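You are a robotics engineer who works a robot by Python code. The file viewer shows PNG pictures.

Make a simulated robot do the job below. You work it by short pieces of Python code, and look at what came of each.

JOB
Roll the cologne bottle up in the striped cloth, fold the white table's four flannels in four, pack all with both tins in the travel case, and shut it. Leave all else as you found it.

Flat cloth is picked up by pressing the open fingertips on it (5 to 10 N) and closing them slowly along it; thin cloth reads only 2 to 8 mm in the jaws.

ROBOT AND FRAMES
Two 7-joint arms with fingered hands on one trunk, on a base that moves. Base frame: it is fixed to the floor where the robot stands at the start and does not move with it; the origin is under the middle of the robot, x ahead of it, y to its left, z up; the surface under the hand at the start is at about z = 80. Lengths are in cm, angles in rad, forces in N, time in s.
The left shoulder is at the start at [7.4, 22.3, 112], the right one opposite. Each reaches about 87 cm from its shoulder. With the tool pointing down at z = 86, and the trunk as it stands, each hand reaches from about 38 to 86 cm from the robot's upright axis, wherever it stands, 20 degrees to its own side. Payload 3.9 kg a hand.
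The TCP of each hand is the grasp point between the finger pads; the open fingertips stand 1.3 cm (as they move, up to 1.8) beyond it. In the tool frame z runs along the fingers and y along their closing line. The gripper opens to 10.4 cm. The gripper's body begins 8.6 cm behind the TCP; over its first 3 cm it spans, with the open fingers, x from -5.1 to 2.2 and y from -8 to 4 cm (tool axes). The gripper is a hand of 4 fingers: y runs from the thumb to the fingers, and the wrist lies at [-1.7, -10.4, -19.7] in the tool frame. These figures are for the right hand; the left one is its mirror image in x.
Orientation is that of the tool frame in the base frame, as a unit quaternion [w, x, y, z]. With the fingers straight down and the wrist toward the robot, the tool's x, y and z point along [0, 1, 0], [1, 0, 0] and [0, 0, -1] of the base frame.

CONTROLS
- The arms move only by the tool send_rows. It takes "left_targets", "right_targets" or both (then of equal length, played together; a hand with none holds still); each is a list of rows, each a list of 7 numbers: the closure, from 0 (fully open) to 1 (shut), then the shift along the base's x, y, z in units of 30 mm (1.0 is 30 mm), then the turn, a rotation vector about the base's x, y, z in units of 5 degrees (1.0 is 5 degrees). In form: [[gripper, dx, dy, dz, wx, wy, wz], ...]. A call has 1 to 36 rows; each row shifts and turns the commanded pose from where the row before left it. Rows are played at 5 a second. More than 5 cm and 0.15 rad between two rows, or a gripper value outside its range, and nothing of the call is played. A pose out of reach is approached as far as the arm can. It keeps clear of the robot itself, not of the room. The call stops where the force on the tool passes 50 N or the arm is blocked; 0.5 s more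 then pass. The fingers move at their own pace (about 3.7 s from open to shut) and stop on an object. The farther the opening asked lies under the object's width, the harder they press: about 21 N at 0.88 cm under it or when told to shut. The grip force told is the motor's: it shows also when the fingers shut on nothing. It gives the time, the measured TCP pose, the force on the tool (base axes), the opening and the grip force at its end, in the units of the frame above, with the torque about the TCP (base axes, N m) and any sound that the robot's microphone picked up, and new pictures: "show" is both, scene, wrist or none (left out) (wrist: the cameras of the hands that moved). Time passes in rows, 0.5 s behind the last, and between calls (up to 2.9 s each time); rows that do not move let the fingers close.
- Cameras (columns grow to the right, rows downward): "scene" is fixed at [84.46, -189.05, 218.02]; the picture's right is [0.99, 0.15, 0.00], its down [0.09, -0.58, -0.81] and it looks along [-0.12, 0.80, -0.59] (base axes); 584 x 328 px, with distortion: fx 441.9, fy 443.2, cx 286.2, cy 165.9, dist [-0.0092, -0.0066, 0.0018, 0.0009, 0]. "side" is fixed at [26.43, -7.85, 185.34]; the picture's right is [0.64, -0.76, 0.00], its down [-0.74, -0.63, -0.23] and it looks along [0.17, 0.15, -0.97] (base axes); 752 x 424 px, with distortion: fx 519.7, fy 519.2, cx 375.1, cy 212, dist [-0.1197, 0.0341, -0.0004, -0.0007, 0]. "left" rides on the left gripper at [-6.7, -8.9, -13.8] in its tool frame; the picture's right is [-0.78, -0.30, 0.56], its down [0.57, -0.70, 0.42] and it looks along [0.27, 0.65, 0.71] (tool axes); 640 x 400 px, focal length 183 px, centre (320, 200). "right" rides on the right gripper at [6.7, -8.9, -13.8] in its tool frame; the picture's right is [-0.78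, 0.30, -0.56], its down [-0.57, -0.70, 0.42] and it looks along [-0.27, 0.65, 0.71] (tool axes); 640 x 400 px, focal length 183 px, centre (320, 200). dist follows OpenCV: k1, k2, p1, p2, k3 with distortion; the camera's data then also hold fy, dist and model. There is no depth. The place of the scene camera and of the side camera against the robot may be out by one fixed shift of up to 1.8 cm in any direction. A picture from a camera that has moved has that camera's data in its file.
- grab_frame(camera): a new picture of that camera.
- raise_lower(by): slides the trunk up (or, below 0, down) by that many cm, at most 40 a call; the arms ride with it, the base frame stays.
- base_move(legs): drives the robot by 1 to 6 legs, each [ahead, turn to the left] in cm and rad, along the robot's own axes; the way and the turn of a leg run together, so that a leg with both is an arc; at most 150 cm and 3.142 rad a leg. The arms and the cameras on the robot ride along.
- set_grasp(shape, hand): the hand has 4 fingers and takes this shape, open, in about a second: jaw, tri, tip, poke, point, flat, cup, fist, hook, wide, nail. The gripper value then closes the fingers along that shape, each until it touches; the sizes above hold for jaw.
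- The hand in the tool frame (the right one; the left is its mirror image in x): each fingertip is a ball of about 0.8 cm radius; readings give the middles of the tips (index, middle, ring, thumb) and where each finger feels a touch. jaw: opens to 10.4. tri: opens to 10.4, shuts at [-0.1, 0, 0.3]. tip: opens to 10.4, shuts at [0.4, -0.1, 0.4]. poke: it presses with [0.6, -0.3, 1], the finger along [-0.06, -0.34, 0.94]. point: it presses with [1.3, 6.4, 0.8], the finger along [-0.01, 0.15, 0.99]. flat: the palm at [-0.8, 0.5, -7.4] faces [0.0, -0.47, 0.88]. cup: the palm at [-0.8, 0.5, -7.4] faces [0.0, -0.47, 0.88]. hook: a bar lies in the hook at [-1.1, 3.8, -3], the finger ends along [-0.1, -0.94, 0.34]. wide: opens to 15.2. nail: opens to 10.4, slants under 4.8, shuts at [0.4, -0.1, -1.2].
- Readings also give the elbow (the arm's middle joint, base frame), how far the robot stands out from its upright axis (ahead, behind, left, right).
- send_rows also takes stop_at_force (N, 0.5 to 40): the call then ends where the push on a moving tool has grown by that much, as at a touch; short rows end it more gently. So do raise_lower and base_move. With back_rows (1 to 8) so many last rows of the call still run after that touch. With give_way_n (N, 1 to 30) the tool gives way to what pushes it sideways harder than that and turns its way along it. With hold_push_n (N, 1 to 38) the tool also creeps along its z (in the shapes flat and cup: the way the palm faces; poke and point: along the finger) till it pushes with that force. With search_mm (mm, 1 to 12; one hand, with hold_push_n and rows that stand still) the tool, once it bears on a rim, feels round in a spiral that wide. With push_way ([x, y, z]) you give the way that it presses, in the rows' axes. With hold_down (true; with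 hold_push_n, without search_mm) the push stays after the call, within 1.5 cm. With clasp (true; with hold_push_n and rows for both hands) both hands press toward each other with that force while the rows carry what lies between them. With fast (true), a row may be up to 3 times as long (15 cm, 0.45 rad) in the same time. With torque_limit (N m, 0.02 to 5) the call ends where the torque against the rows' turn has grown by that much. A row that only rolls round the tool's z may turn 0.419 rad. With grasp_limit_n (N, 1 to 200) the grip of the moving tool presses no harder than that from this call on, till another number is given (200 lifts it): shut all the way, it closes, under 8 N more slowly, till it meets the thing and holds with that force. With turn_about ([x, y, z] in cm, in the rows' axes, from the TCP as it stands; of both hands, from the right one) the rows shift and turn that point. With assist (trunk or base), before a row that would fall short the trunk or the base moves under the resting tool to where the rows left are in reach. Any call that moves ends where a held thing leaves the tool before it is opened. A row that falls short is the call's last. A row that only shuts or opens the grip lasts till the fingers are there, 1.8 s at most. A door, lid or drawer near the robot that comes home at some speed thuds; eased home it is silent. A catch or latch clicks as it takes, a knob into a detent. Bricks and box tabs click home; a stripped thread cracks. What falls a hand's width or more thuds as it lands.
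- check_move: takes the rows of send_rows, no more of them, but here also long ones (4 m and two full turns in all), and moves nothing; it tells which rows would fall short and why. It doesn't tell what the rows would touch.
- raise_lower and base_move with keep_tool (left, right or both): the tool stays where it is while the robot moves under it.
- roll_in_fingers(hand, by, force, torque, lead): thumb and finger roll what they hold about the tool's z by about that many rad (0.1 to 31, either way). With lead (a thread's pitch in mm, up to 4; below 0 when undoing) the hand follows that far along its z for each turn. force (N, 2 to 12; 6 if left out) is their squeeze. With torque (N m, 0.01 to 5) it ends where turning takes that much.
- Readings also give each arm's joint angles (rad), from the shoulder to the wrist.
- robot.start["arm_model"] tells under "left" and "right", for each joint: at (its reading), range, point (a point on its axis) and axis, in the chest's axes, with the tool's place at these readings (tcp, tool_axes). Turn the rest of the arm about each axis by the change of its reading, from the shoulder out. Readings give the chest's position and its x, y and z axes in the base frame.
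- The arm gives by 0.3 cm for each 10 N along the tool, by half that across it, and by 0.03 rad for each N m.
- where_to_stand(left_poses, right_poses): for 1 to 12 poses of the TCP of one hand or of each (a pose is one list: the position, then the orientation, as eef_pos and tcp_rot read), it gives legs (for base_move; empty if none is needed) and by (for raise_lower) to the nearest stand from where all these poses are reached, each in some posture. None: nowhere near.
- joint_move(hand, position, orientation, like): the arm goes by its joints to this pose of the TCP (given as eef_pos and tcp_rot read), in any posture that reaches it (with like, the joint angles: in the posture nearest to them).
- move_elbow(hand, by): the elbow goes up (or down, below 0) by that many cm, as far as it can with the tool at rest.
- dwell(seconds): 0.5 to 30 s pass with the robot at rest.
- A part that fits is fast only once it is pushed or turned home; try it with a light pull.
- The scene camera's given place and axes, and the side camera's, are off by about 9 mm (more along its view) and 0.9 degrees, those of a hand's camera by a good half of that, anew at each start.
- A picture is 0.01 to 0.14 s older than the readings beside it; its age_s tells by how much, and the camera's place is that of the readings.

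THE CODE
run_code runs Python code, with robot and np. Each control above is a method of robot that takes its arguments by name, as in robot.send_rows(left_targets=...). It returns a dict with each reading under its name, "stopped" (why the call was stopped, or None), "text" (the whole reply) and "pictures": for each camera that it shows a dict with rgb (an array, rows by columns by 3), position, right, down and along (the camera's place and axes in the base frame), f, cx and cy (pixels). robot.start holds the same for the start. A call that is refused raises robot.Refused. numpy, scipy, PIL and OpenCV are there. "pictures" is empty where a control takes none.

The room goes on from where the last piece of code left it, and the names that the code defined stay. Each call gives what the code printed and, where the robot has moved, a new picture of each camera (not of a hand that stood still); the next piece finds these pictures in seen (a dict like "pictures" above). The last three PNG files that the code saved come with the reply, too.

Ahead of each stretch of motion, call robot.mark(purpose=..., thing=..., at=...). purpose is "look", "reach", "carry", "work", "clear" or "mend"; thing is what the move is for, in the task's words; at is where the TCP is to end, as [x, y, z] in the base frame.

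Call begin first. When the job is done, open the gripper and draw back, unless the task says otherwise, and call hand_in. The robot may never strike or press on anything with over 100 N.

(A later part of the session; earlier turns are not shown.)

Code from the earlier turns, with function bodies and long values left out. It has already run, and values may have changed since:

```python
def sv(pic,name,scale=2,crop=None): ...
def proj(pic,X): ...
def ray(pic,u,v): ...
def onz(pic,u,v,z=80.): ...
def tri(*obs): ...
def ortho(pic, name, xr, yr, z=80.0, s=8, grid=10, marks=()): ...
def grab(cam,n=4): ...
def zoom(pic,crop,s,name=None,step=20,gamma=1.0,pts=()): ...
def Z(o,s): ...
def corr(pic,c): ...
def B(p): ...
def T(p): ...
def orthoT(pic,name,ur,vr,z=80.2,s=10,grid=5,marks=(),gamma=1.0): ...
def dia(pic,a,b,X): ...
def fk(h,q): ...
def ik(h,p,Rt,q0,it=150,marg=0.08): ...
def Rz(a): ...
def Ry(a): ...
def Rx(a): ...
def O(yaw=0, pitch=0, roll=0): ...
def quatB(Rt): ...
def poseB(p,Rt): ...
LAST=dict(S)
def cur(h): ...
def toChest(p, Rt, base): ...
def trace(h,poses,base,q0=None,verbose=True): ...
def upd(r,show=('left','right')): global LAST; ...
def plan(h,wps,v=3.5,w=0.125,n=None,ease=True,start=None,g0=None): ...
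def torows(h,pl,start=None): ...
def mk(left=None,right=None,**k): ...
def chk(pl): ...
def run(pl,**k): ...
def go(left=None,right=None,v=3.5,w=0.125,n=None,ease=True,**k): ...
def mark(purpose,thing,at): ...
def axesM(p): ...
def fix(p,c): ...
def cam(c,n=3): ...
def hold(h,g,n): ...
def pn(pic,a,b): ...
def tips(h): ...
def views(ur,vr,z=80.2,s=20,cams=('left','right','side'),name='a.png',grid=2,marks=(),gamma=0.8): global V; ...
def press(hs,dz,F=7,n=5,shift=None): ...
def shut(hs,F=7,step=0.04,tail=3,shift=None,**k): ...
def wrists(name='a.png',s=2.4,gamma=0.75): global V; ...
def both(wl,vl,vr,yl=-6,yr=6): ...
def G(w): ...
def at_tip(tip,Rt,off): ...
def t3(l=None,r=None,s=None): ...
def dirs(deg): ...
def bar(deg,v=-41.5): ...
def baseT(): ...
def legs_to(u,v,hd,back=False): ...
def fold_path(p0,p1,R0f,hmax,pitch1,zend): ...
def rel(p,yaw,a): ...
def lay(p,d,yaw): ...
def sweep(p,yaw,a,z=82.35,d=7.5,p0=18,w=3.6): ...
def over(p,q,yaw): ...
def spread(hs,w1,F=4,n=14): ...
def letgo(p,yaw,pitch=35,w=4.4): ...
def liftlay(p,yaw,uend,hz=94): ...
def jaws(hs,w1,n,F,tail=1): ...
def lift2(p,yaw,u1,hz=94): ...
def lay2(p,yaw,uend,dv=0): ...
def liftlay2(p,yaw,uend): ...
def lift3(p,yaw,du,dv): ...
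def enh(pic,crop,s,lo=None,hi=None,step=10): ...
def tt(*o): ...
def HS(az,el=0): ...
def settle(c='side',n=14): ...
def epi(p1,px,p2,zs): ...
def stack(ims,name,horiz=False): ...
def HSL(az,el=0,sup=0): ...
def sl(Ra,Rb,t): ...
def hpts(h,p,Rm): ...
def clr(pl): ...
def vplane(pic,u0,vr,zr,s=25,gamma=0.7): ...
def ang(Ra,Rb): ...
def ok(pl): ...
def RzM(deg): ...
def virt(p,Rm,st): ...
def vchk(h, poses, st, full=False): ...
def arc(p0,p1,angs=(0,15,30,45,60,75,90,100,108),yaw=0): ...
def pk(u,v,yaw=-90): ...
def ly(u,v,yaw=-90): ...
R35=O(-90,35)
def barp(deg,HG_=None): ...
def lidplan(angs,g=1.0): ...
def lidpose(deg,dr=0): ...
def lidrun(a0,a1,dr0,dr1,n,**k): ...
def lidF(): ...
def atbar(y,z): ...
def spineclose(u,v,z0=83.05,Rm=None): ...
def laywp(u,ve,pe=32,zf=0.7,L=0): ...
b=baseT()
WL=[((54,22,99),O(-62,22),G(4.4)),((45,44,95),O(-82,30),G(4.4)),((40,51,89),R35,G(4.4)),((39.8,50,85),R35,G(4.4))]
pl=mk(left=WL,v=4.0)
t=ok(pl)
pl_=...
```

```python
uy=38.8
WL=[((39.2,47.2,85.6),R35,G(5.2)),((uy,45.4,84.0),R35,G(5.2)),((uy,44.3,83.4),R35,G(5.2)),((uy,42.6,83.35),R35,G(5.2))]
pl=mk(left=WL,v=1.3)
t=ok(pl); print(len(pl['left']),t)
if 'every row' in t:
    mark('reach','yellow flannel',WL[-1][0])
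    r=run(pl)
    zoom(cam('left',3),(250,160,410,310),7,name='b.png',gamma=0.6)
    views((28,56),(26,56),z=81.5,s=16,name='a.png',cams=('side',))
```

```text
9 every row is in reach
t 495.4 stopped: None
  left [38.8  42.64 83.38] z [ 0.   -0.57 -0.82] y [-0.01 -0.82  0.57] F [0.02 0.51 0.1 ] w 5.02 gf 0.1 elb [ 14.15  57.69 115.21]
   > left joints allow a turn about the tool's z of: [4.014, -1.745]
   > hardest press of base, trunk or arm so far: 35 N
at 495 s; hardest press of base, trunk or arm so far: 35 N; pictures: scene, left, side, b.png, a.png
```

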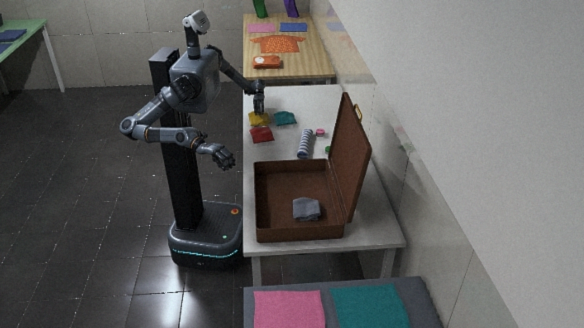

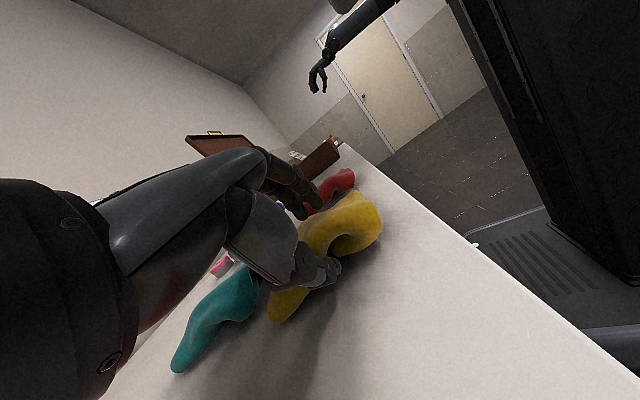

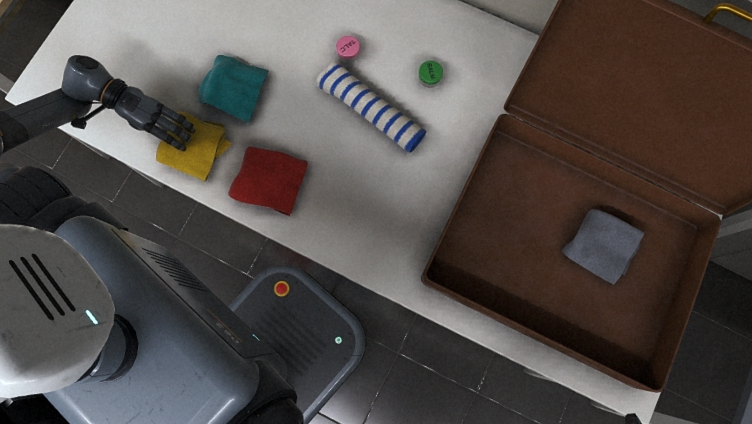

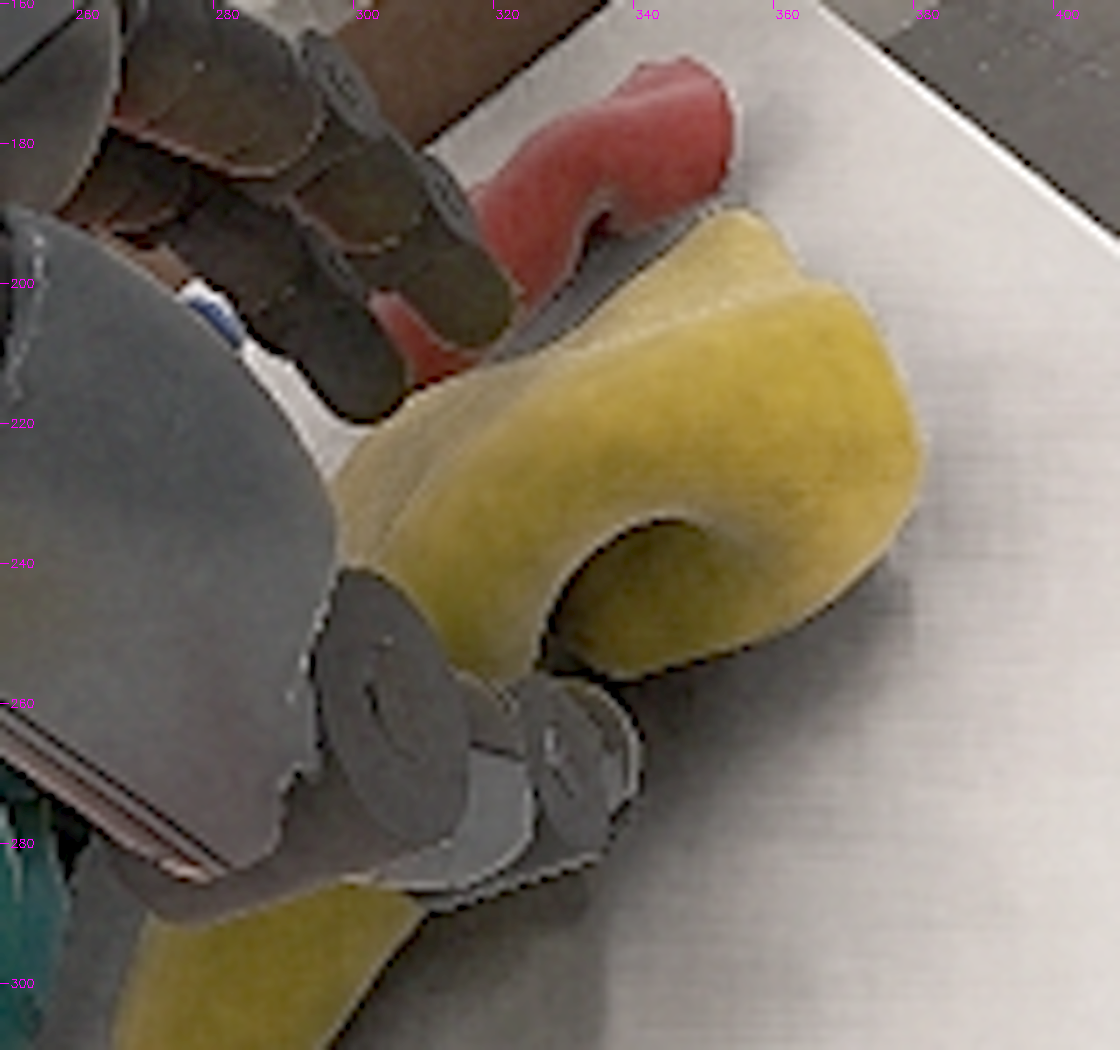

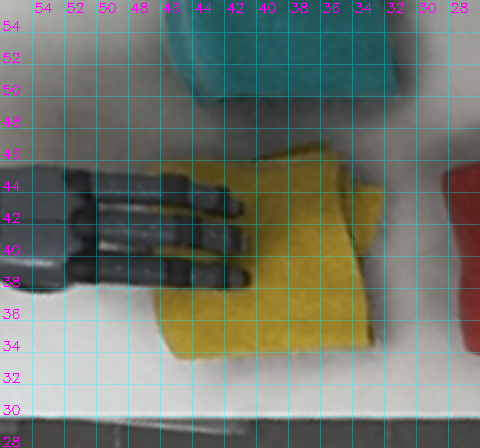

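```python
p2=cam('left',3)
print(tt((pl_,354,208),(p2,344,233)))
def spineclose2(p0,p1,w0,Rm=None):
    Rm=R35 if Rm is None else Rm
    ws=list(np.arange(w0-0.58,1.2,-0.58)); n=len(ws)
    p0=np.array(p0,float); p1=np.array(p1,float)
    rows=[(p0+(p1-p0)*(i+1)/n,Rm,G(w)) for i,w in enumerate(ws)]+[(p1,Rm,1.0)]*4
    return run({'left':rows})
pL,_=cur('left')
mark('reach','yellow flannel',(38.4,42.5,83.2))
r=spineclose2(pL,(38.4,42.5,83.2),5.1)
print(LAST['left_fingertips'])
zoom(cam('left',3),(250,160,410,310),7,name='b.png',gamma=0.6)
```

```text
(array([36.81, 43.29, 82.42]), [0.12, 0.12])
t 498.5 stopped: None
  left [38.4  42.54 83.24] z [-0.   -0.58 -0.82] y [ 0.01 -0.82  0.58] F [0.32 0.03 0.4 ] w 1.34 gf 21.3 elb [ 13.83  57.66 115.08]
   > left_mean force: [0.24, 0.18, 0.47]
   > right_mean force: [-0.13, -0.29, 0.06]
   > left joints allow a turn about the tool's z of: [4.014, -1.745]
   > hardest press of base, trunk or arm so far: 35 N
[[-0.77, 1.37, 0.33], [1.06, 1.46, 0.33], [2.98, 1.02, 0.06], [-0.09, -0.76, 0.0]]
at 499 s; hardest press of base, trunk or arm so far: 35 N; pictures: scene, left, side, b.png
```

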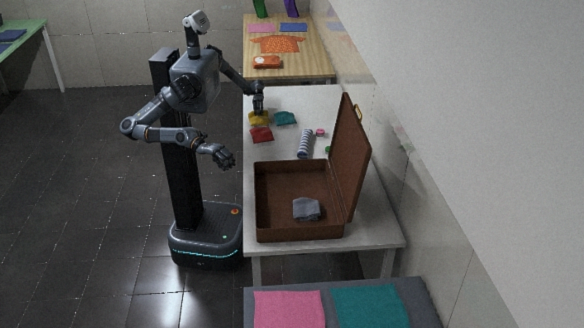

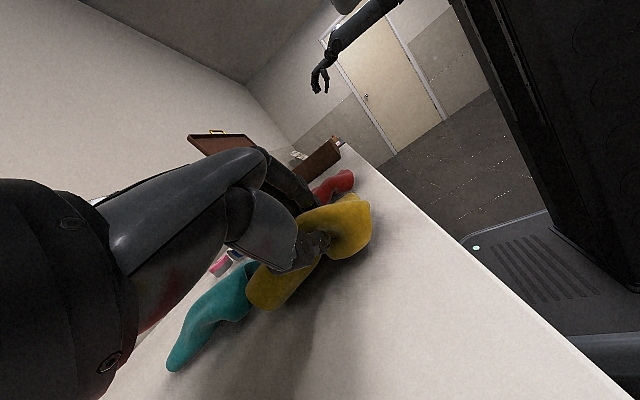

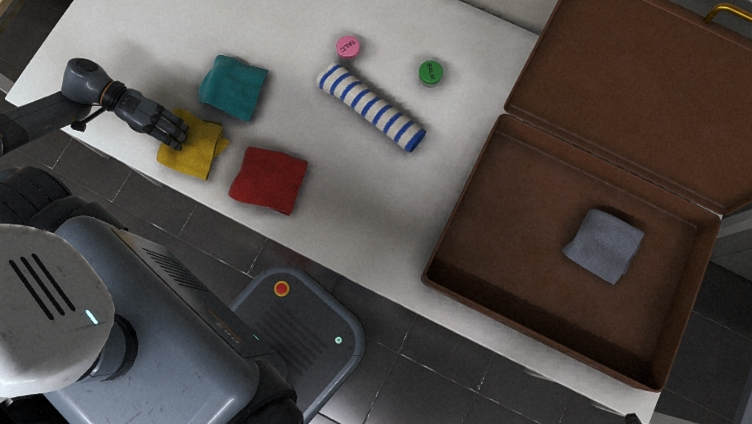

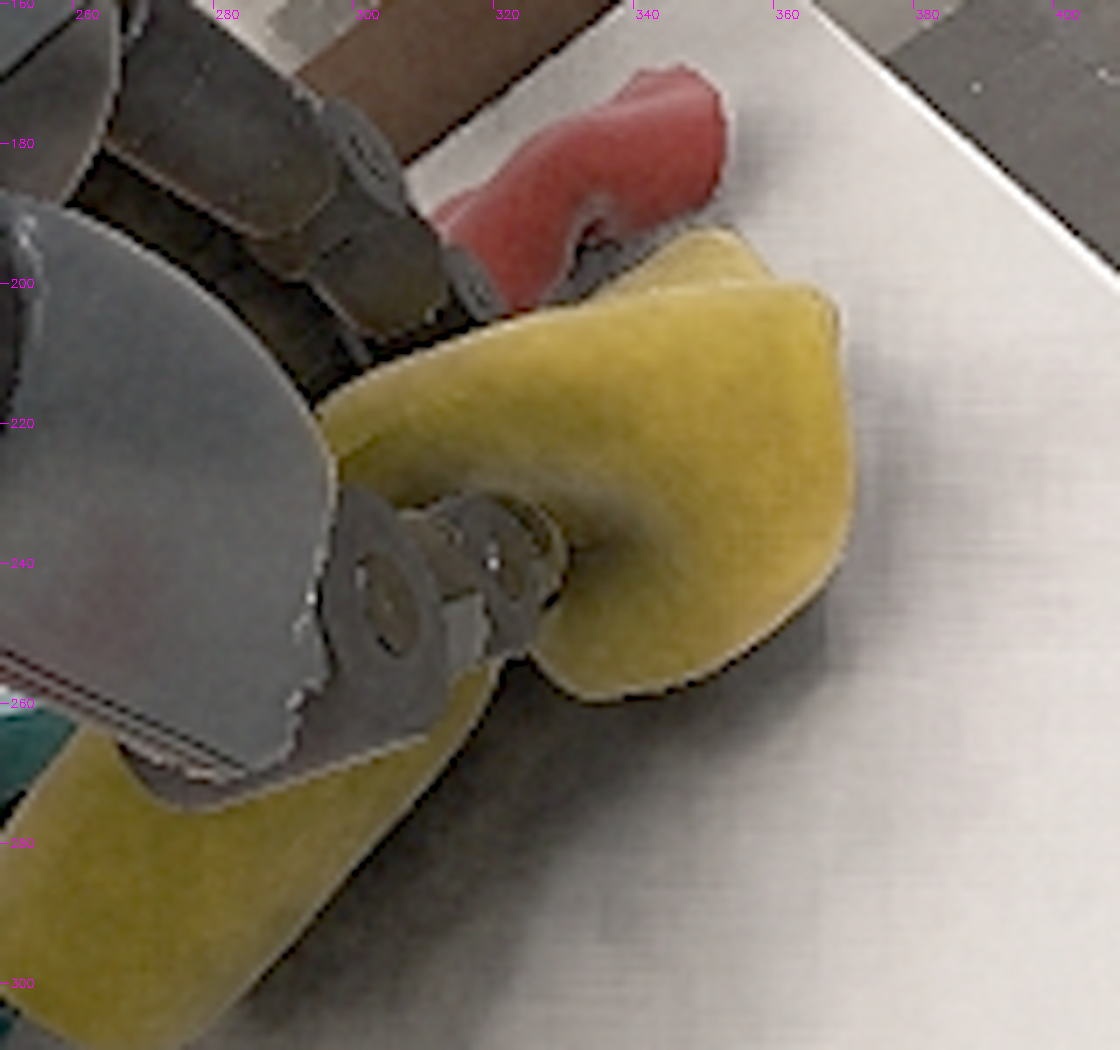

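```python
WL=[((38.4,40.5,86.5),O(-90,30),1),((38.8,37,93.5),O(-90,24),1),((43,27,100),O(-82,20),1),((52,8,103),O(-64,18),1),((55,-3,103),O(-58,18),1)]
pl=mk(left=WL,v=3.6)
t=ok(pl); print(len(pl['left']),t)
if 'every row' in t:
    mark('carry','yellow flannel',(42.3,-44.5,84))
    r=run(pl)
    upd(robot.base_move(legs=[[0,float(np.radians(-38))],[11,0]]))
    print(baseT())
    sd=cam('side',3); pl_=cam('left',5); sc=cam('scene',3)
    stack([zoom(pl_,(260,170,440,340),6,gamma=0.7),zoom(sc,(235,150,305,220),11,gamma=0.7)],'b.png',True)
```

```text
19 every row is in reach
t 503.1 stopped: None
  left [ 55.04  -3.14 102.87] z [ 0.16 -0.26 -0.95] y [ 0.5  -0.81  0.31] F [ 0.07  0.29 -0.1 ] w 0.9 gf 21.1 elb [ 31.91  37.22 102.41]
   > left joints allow a turn about the tool's z of: [6.283, -0.175]
   > hardest press of base, trunk or arm so far: 35 N
t 506.8 stopped: None
  left [ 42.32 -39.72 102.98] z [-0.03 -0.31 -0.95] y [-0.1  -0.95  0.31] F [ 0.02  0.1  -0.3 ] w 0.9 gf 20.7 elb [ 48.71   6.3  102.51]
  right [-10.68 -58.77 110.15] z [ 0.18 -0.59 -0.78] y [ 0.22 -0.75  0.62] F [-0.36 -0.22  0.3 ] w 3.87 gf 0.0 elb [-26.87  -6.65 112.2 ]
   > hardest press of base, trunk or arm so far: 35 N
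(10.475157109039538, 2.6752352309541796, -51.98554112563694, 126.42)
at 508 s; hardest press of base, trunk or arm so far: 35 N; pictures: scene, right, left, side, b.png
```

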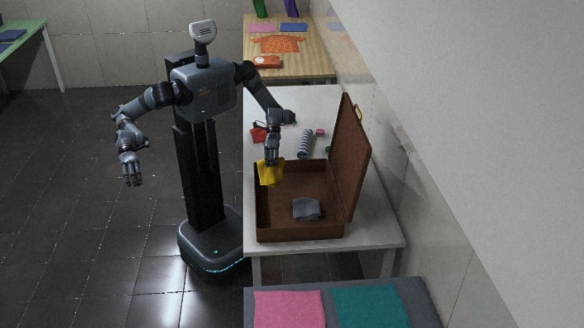

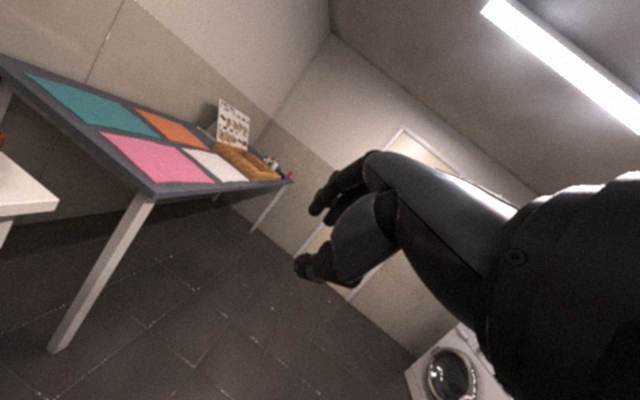

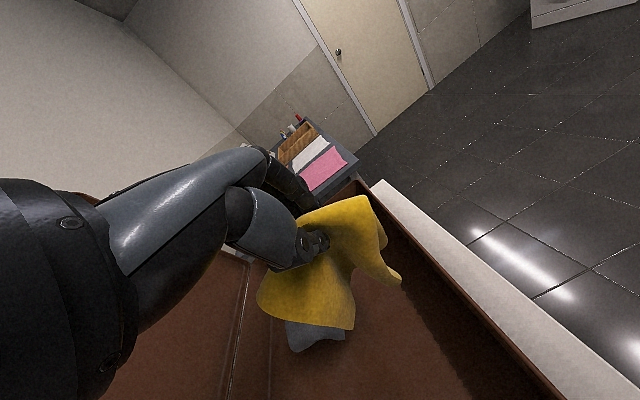

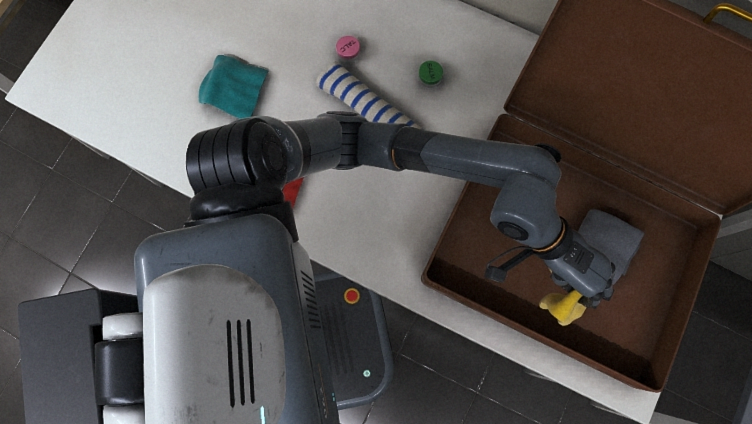

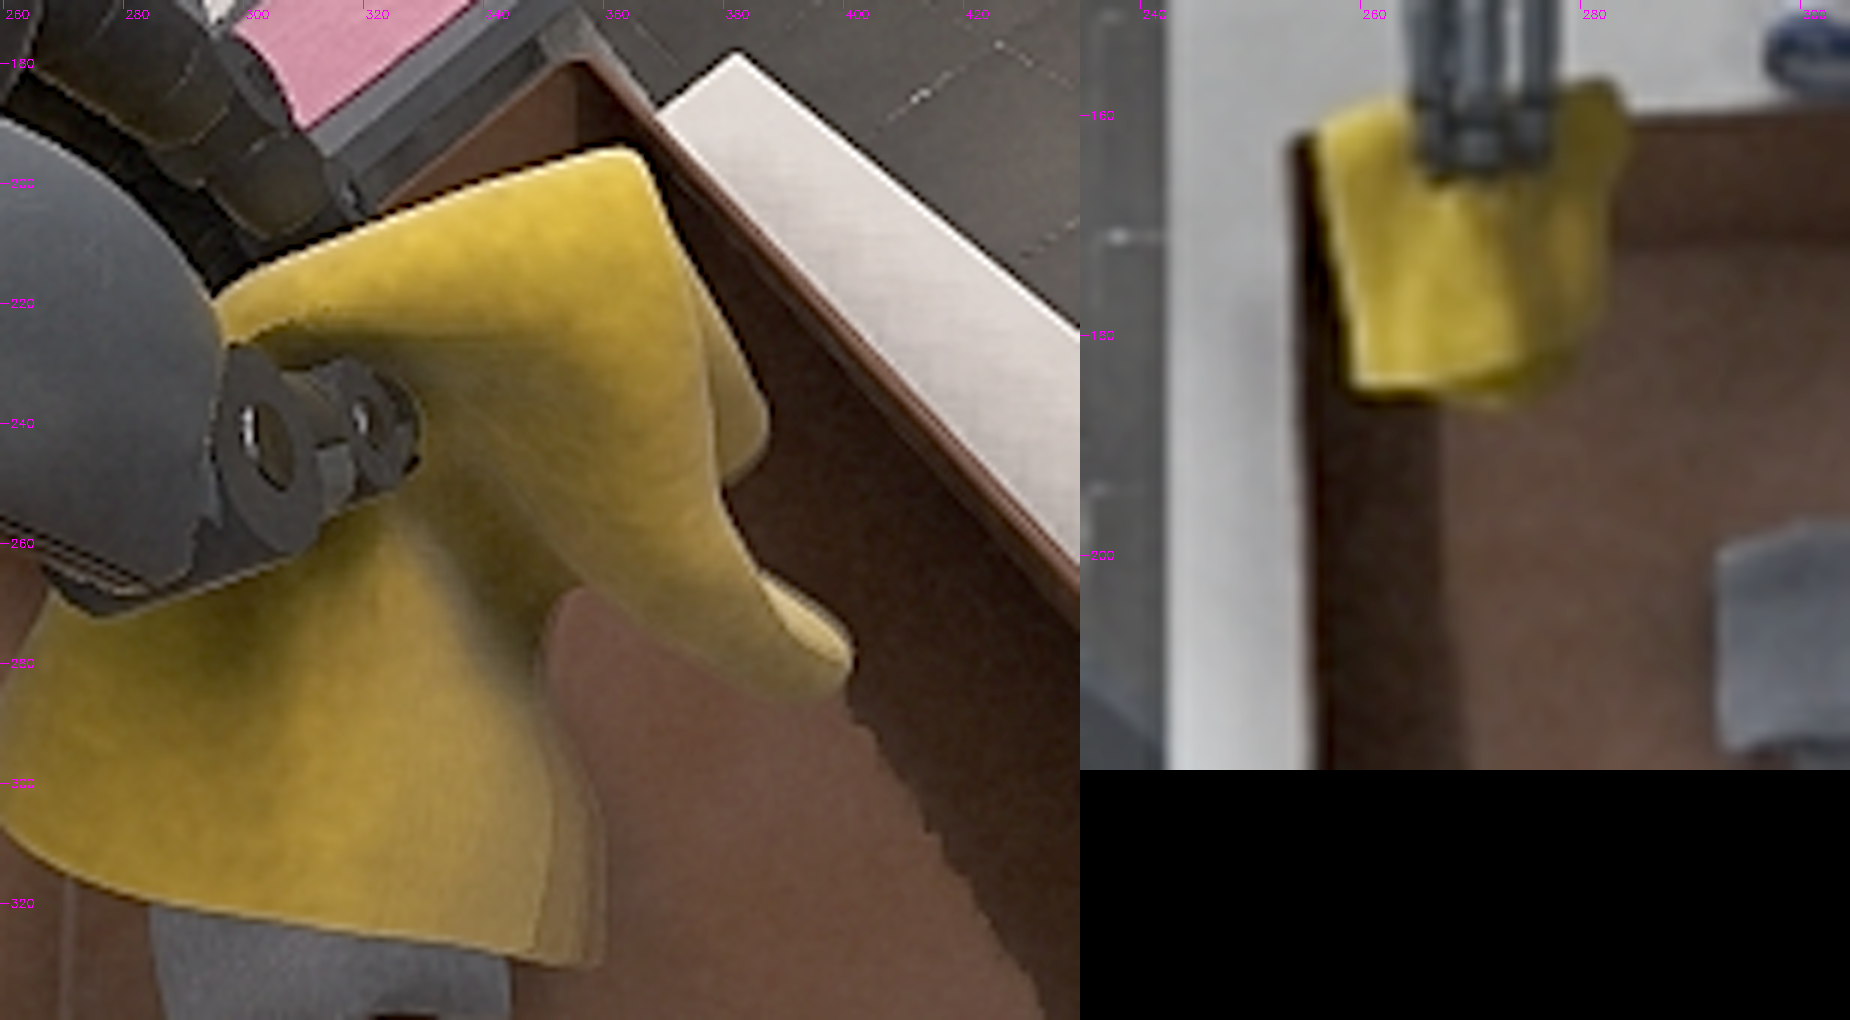

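```python
def laywp2(u,ve,pe=20,zf=0.9,drag=6):
    vs=ve-10-drag
    return [((u,vs+0.5,97),O(-90,18),1),((u,vs,91.3+zf),O(-90,18),1),((u,vs+drag*0.55,89.6+zf),O(-90,19),1),((u,vs+drag,88.2+zf),O(-90,20),1),((u,ve-6.5,85.8+zf),O(-90,pe),1),((u,ve-3,83.9+zf),O(-90,pe),1),((u,ve,83.1+zf),O(-90,pe),1)]
WL=[((43,-54,102),O(-92,18),1)]+laywp2(43,-45)
x=trace('left',[(w[0],w[1]) for w in WL],baseT())
print(robot.check_move.__doc__)
```

```text
left [ 43 -54 102] e0.000 [ 0.66  0.1  -0.28  1.42 -2.62  1.04  2.92] elb [ 44.8   -5.76 105.33] wr [ 45.23 -38.06 117.46]
left [ 43.  -60.5  97. ] e0.000 [ 0.84  0.03 -0.34  0.99 -2.6   0.78  2.92] elb [ 44.33 -10.18 108.94] wr [ 44.66 -44.49 112.47]
left [ 43.  -61.   92.2] e0.001 [ 0.88  0.07 -0.49  0.83 -2.46  0.6   2.92] elb [ 44.97 -10.62 109.85] wr [ 44.65 -44.98 107.67]
left [ 43.  -57.7  90.5] e0.000 [ 0.72  0.11 -0.47  1.02 -2.53  0.63  2.92] elb [ 45.02  -6.97 106.37] wr [ 44.67 -41.42 105.68]
left [ 43.  -55.   89.1] e0.000 [ 0.61  0.15 -0.48  1.15 -2.54  0.62  2.92] elb [ 45.09  -4.   104.32] wr [ 44.67 -38.46 104.  ]
left [ 43.  -51.5  86.7] e0.000 [ 0.5   0.21 -0.5   1.26 -2.54  0.61  2.92] elb [ 45.21  -0.51 102.57] wr [ 44.67 -34.96 101.6 ]
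left [ 43.  -48.   84.8] e0.000 [ 0.39  0.27 -0.52  1.36 -2.53  0.58  2.92] elb [ 45.33   2.95 101.39] wr [ 44.67 -31.46  99.7 ]
left [ 43. -45.  84.] e0.000 [ 0.31  0.33 -0.53  1.46 -2.52  0.58  2.92] elb [ 45.34   5.94 100.73] wr [ 44.67 -28.46  98.9 ]
None
at 508 s; hardest press of base, trunk or arm so far: 35 N; pictures: none, as the robot has not moved
```

```python
pl=mk(left=WL[:5],v=2.0)
t=ok(pl); print(len(pl['left']),t)
if 'every row' in t:
    mark('carry','yellow flannel',WL[-1][0])
    r=run(pl)
    sd=cam('side',3); pl_=cam('left',3); sc=cam('scene',3)
    stack([zoom(pl_,(250,170,440,340),6,gamma=0.7),zoom(sc,(235,130,325,240),8,gamma=0.7)],'b.png',True)
```

```text
21 every row is in reach
t 513.3 stopped: None
  left [ 43.06 -55.1   89.07] z [-0.   -0.34 -0.94] y [ 0.   -0.94  0.34] F [ 0.02  0.1  -0.3 ] w 0.86 gf 20.8 elb [ 43.24  -4.13 103.31]
   > left joints allow a turn about the tool's z of: [1.222, -0.175]
   > hardest press of base, trunk or arm so far: 35 N
at 514 s; hardest press of base, trunk or arm so far: 35 N; pictures: scene, left, side, b.png
```

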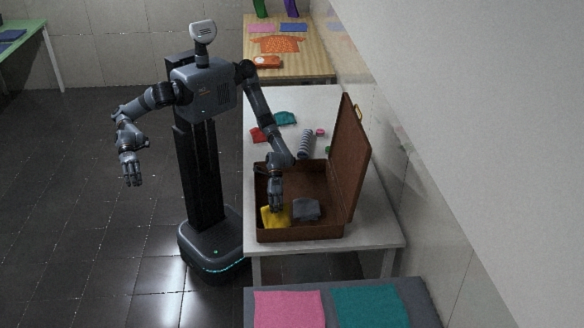

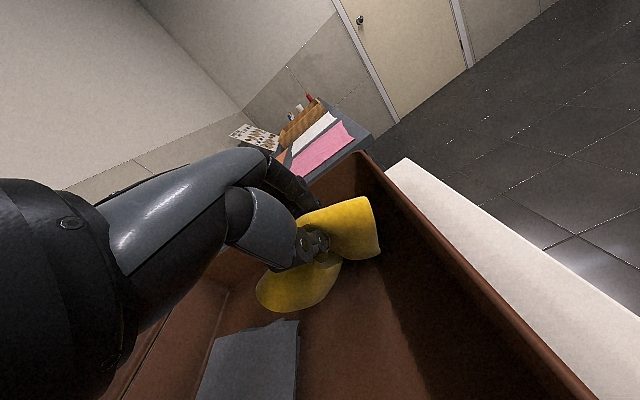

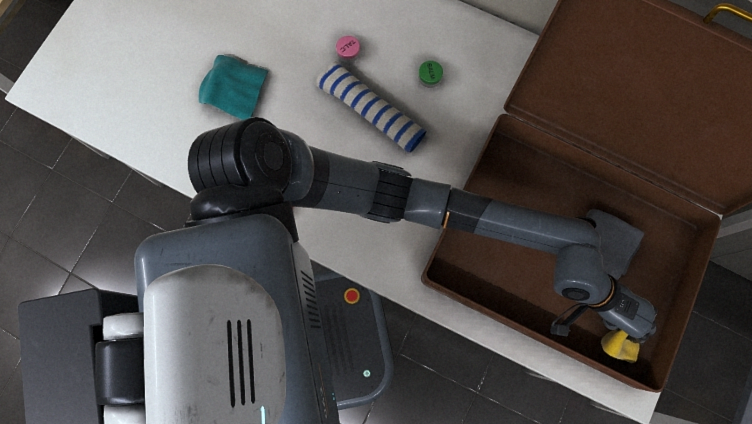

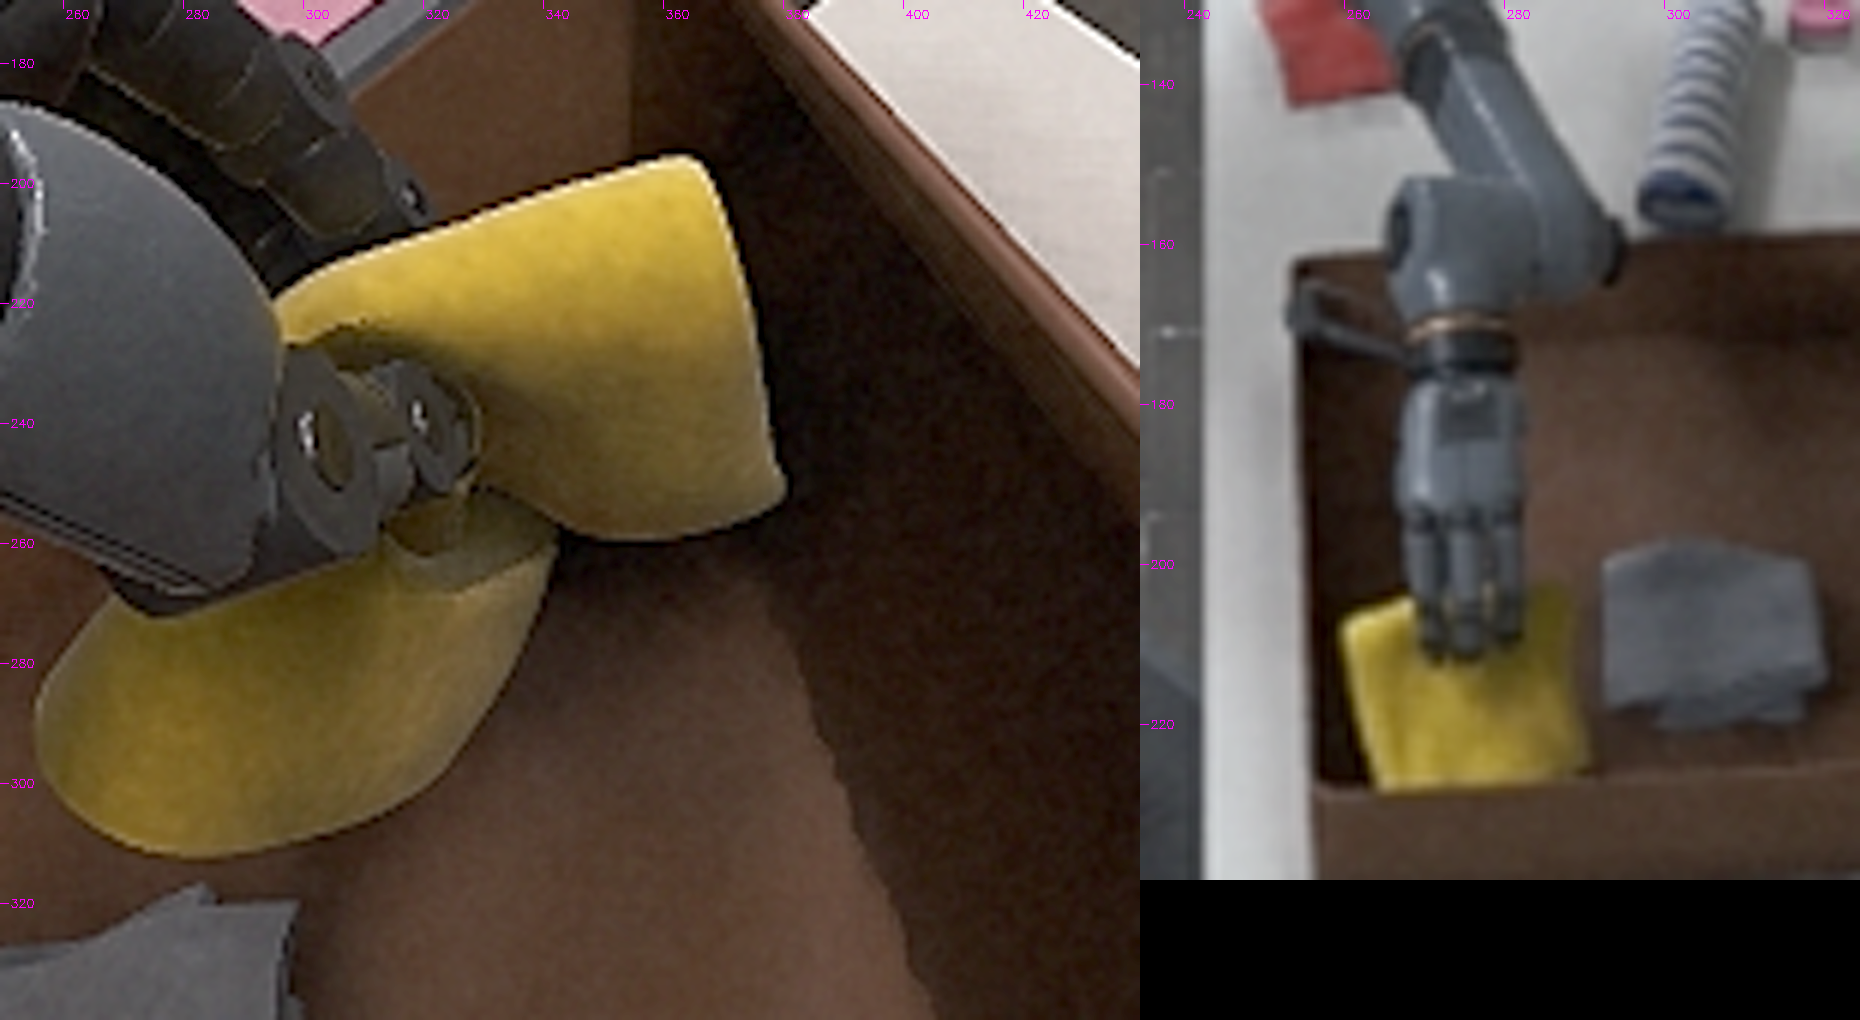

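```python
pl_=cam('left',6)
zoom(pl_,(245,190,395,325),10,name='b.png',gamma=0.55)
for px in [(342,259),(330,253),(315,258),(322,268),(320,300),(285,311),(256,290),(380,251),(355,259)]:
    print(px,np.round(T(onz(pl_,*px,80.9)),1),np.round(T(onz(pl_,*px,84)),1))
zoom(cam('side',4),(570,290,680,380),10,name='a.png',gamma=0.6)
```

```text
(342, 259) [ 45.3 -58.5  80.9] [ 43.8 -55.7  84. ]
(330, 253) [ 47.  -60.6  80.9] [ 45.2 -57.4  84. ]
(315, 258) [ 49.7 -61.3  80.9] [ 47.5 -58.   84. ]
(322, 268) [ 48.7 -58.9  80.9] [ 46.6 -56.   84. ]
(320, 300) [ 49.4 -54.7  80.9] [ 47.2 -52.6  84. ]
(285, 311) [ 55.3 -55.7  80.9] [ 52.1 -53.4  84. ]
(256, 290) [ 63.1 -62.2  80.9] [ 58.5 -58.8  84. ]
(380, 251) [ 40.3 -56.7  80.9] [ 39.7 -54.2  84. ]
(355, 259) [ 43.6 -57.5  80.9] [ 42.4 -54.8  84. ]
at 514 s; hardest press of base, trunk or arm so far: 35 N; pictures: b.png, a.png
```

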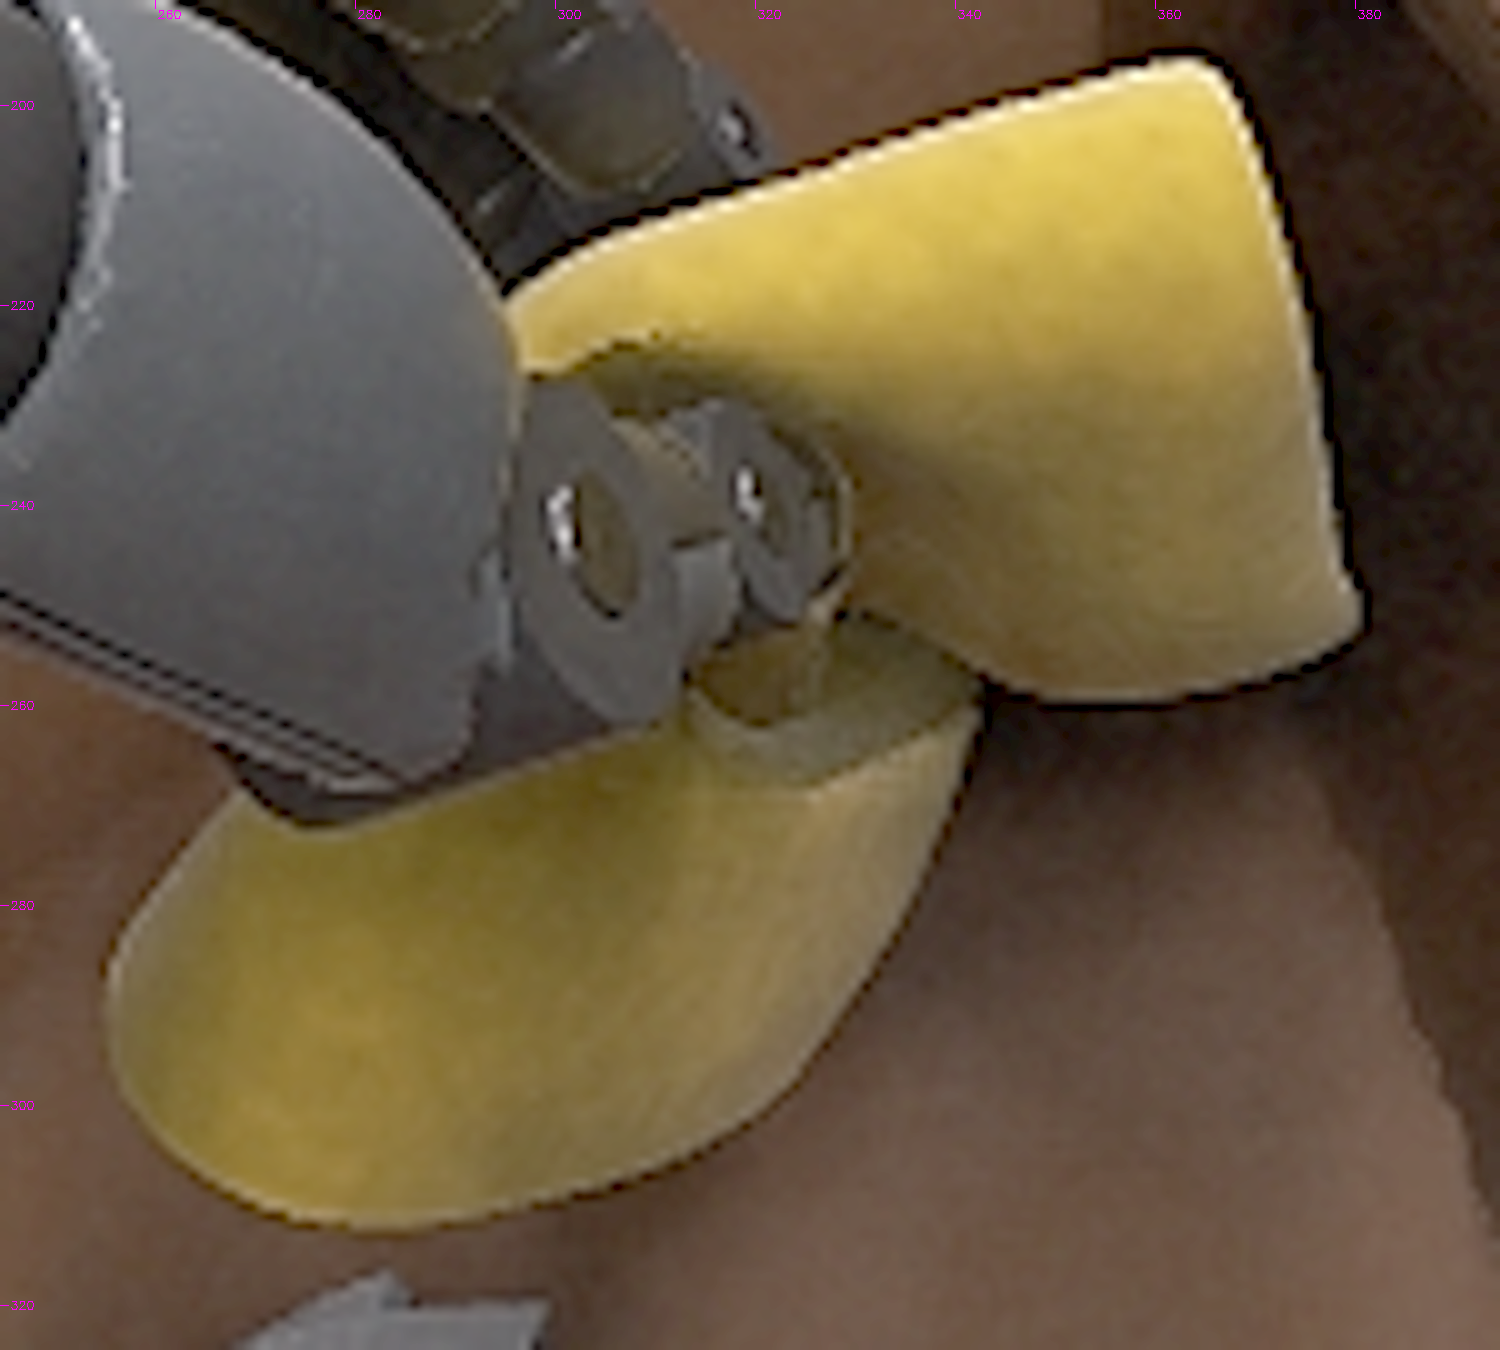

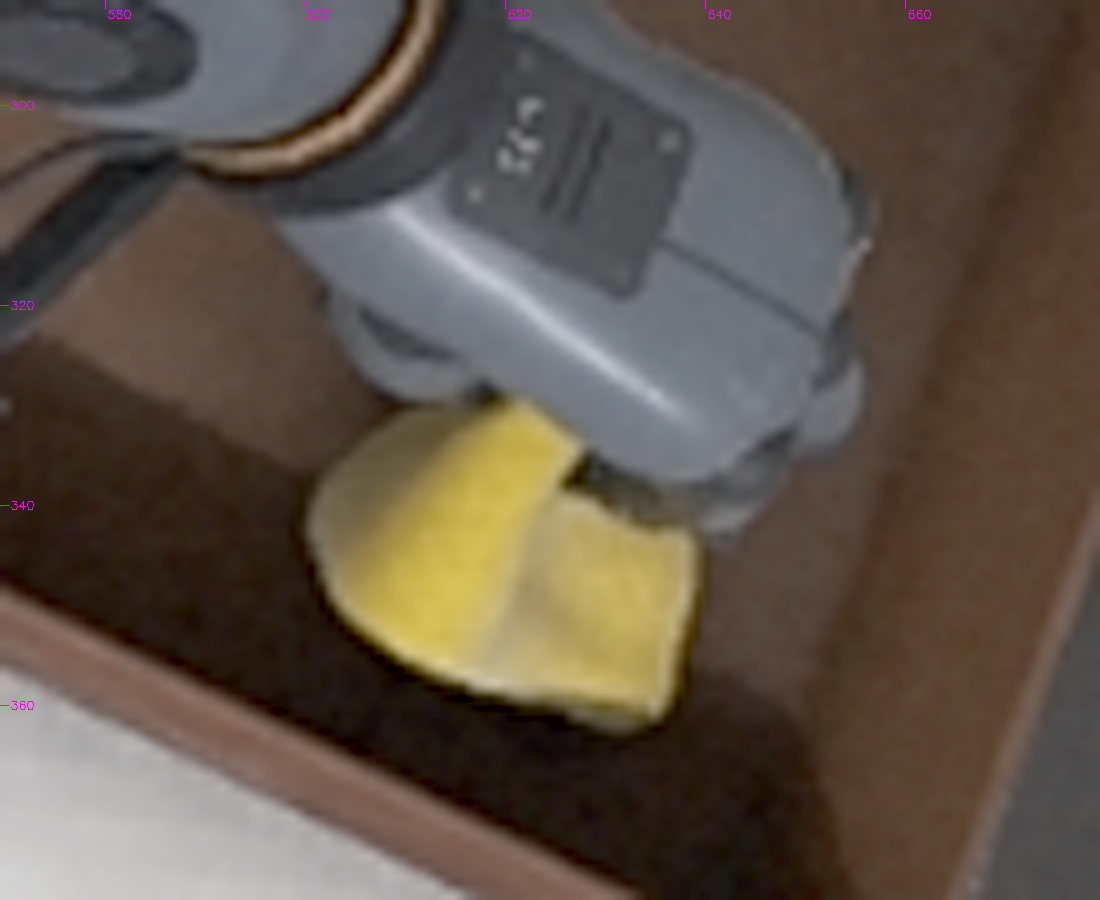

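```python
WL=[((44,-56.5,92.5),O(-90,19),1),((48.5,-60.5,94.0),O(-90,18),1)]
pl=mk(left=WL,v=1.5)
t=ok(pl); print(len(pl['left']),t)
if 'every row' in t:
    mark('mend','yellow flannel',WL[-1][0])
    r=run(pl,grasp_limit_n=6)
    settle('left')
    pl_=cam('left',4)
    zoom(pl_,(245,180,425,340),8,name='b.png',gamma=0.55)
    zoom(cam('side',4),(570,260,690,380),9,name='a.png',gamma=0.6)
    print(LAST['left_fingertips'])
```

```text
9 every row is in reach
t 516.1 stopped: None
  left [ 48.43 -60.47  94.01] z [ 0.   -0.31 -0.95] y [ 0.   -0.95  0.31] F [ 0.29  0.34 -0.1 ] w 0.77 gf 5.7 elb [ 45.35 -10.29 109.59]
   > left joints allow a turn about the tool's z of: [0.524, -0.175]
   > hardest press of base, trunk or arm so far: 35 N
settle 10 7.6
[[-0.74, 1.24, 0.37], [1.13, 1.28, 0.53], [3.01, 0.53, 0.1], [-0.05, -1.13, 0.24]]
at 517 s; hardest press of base, trunk or arm so far: 35 N; pictures: scene, left, side, b.png, a.png
```

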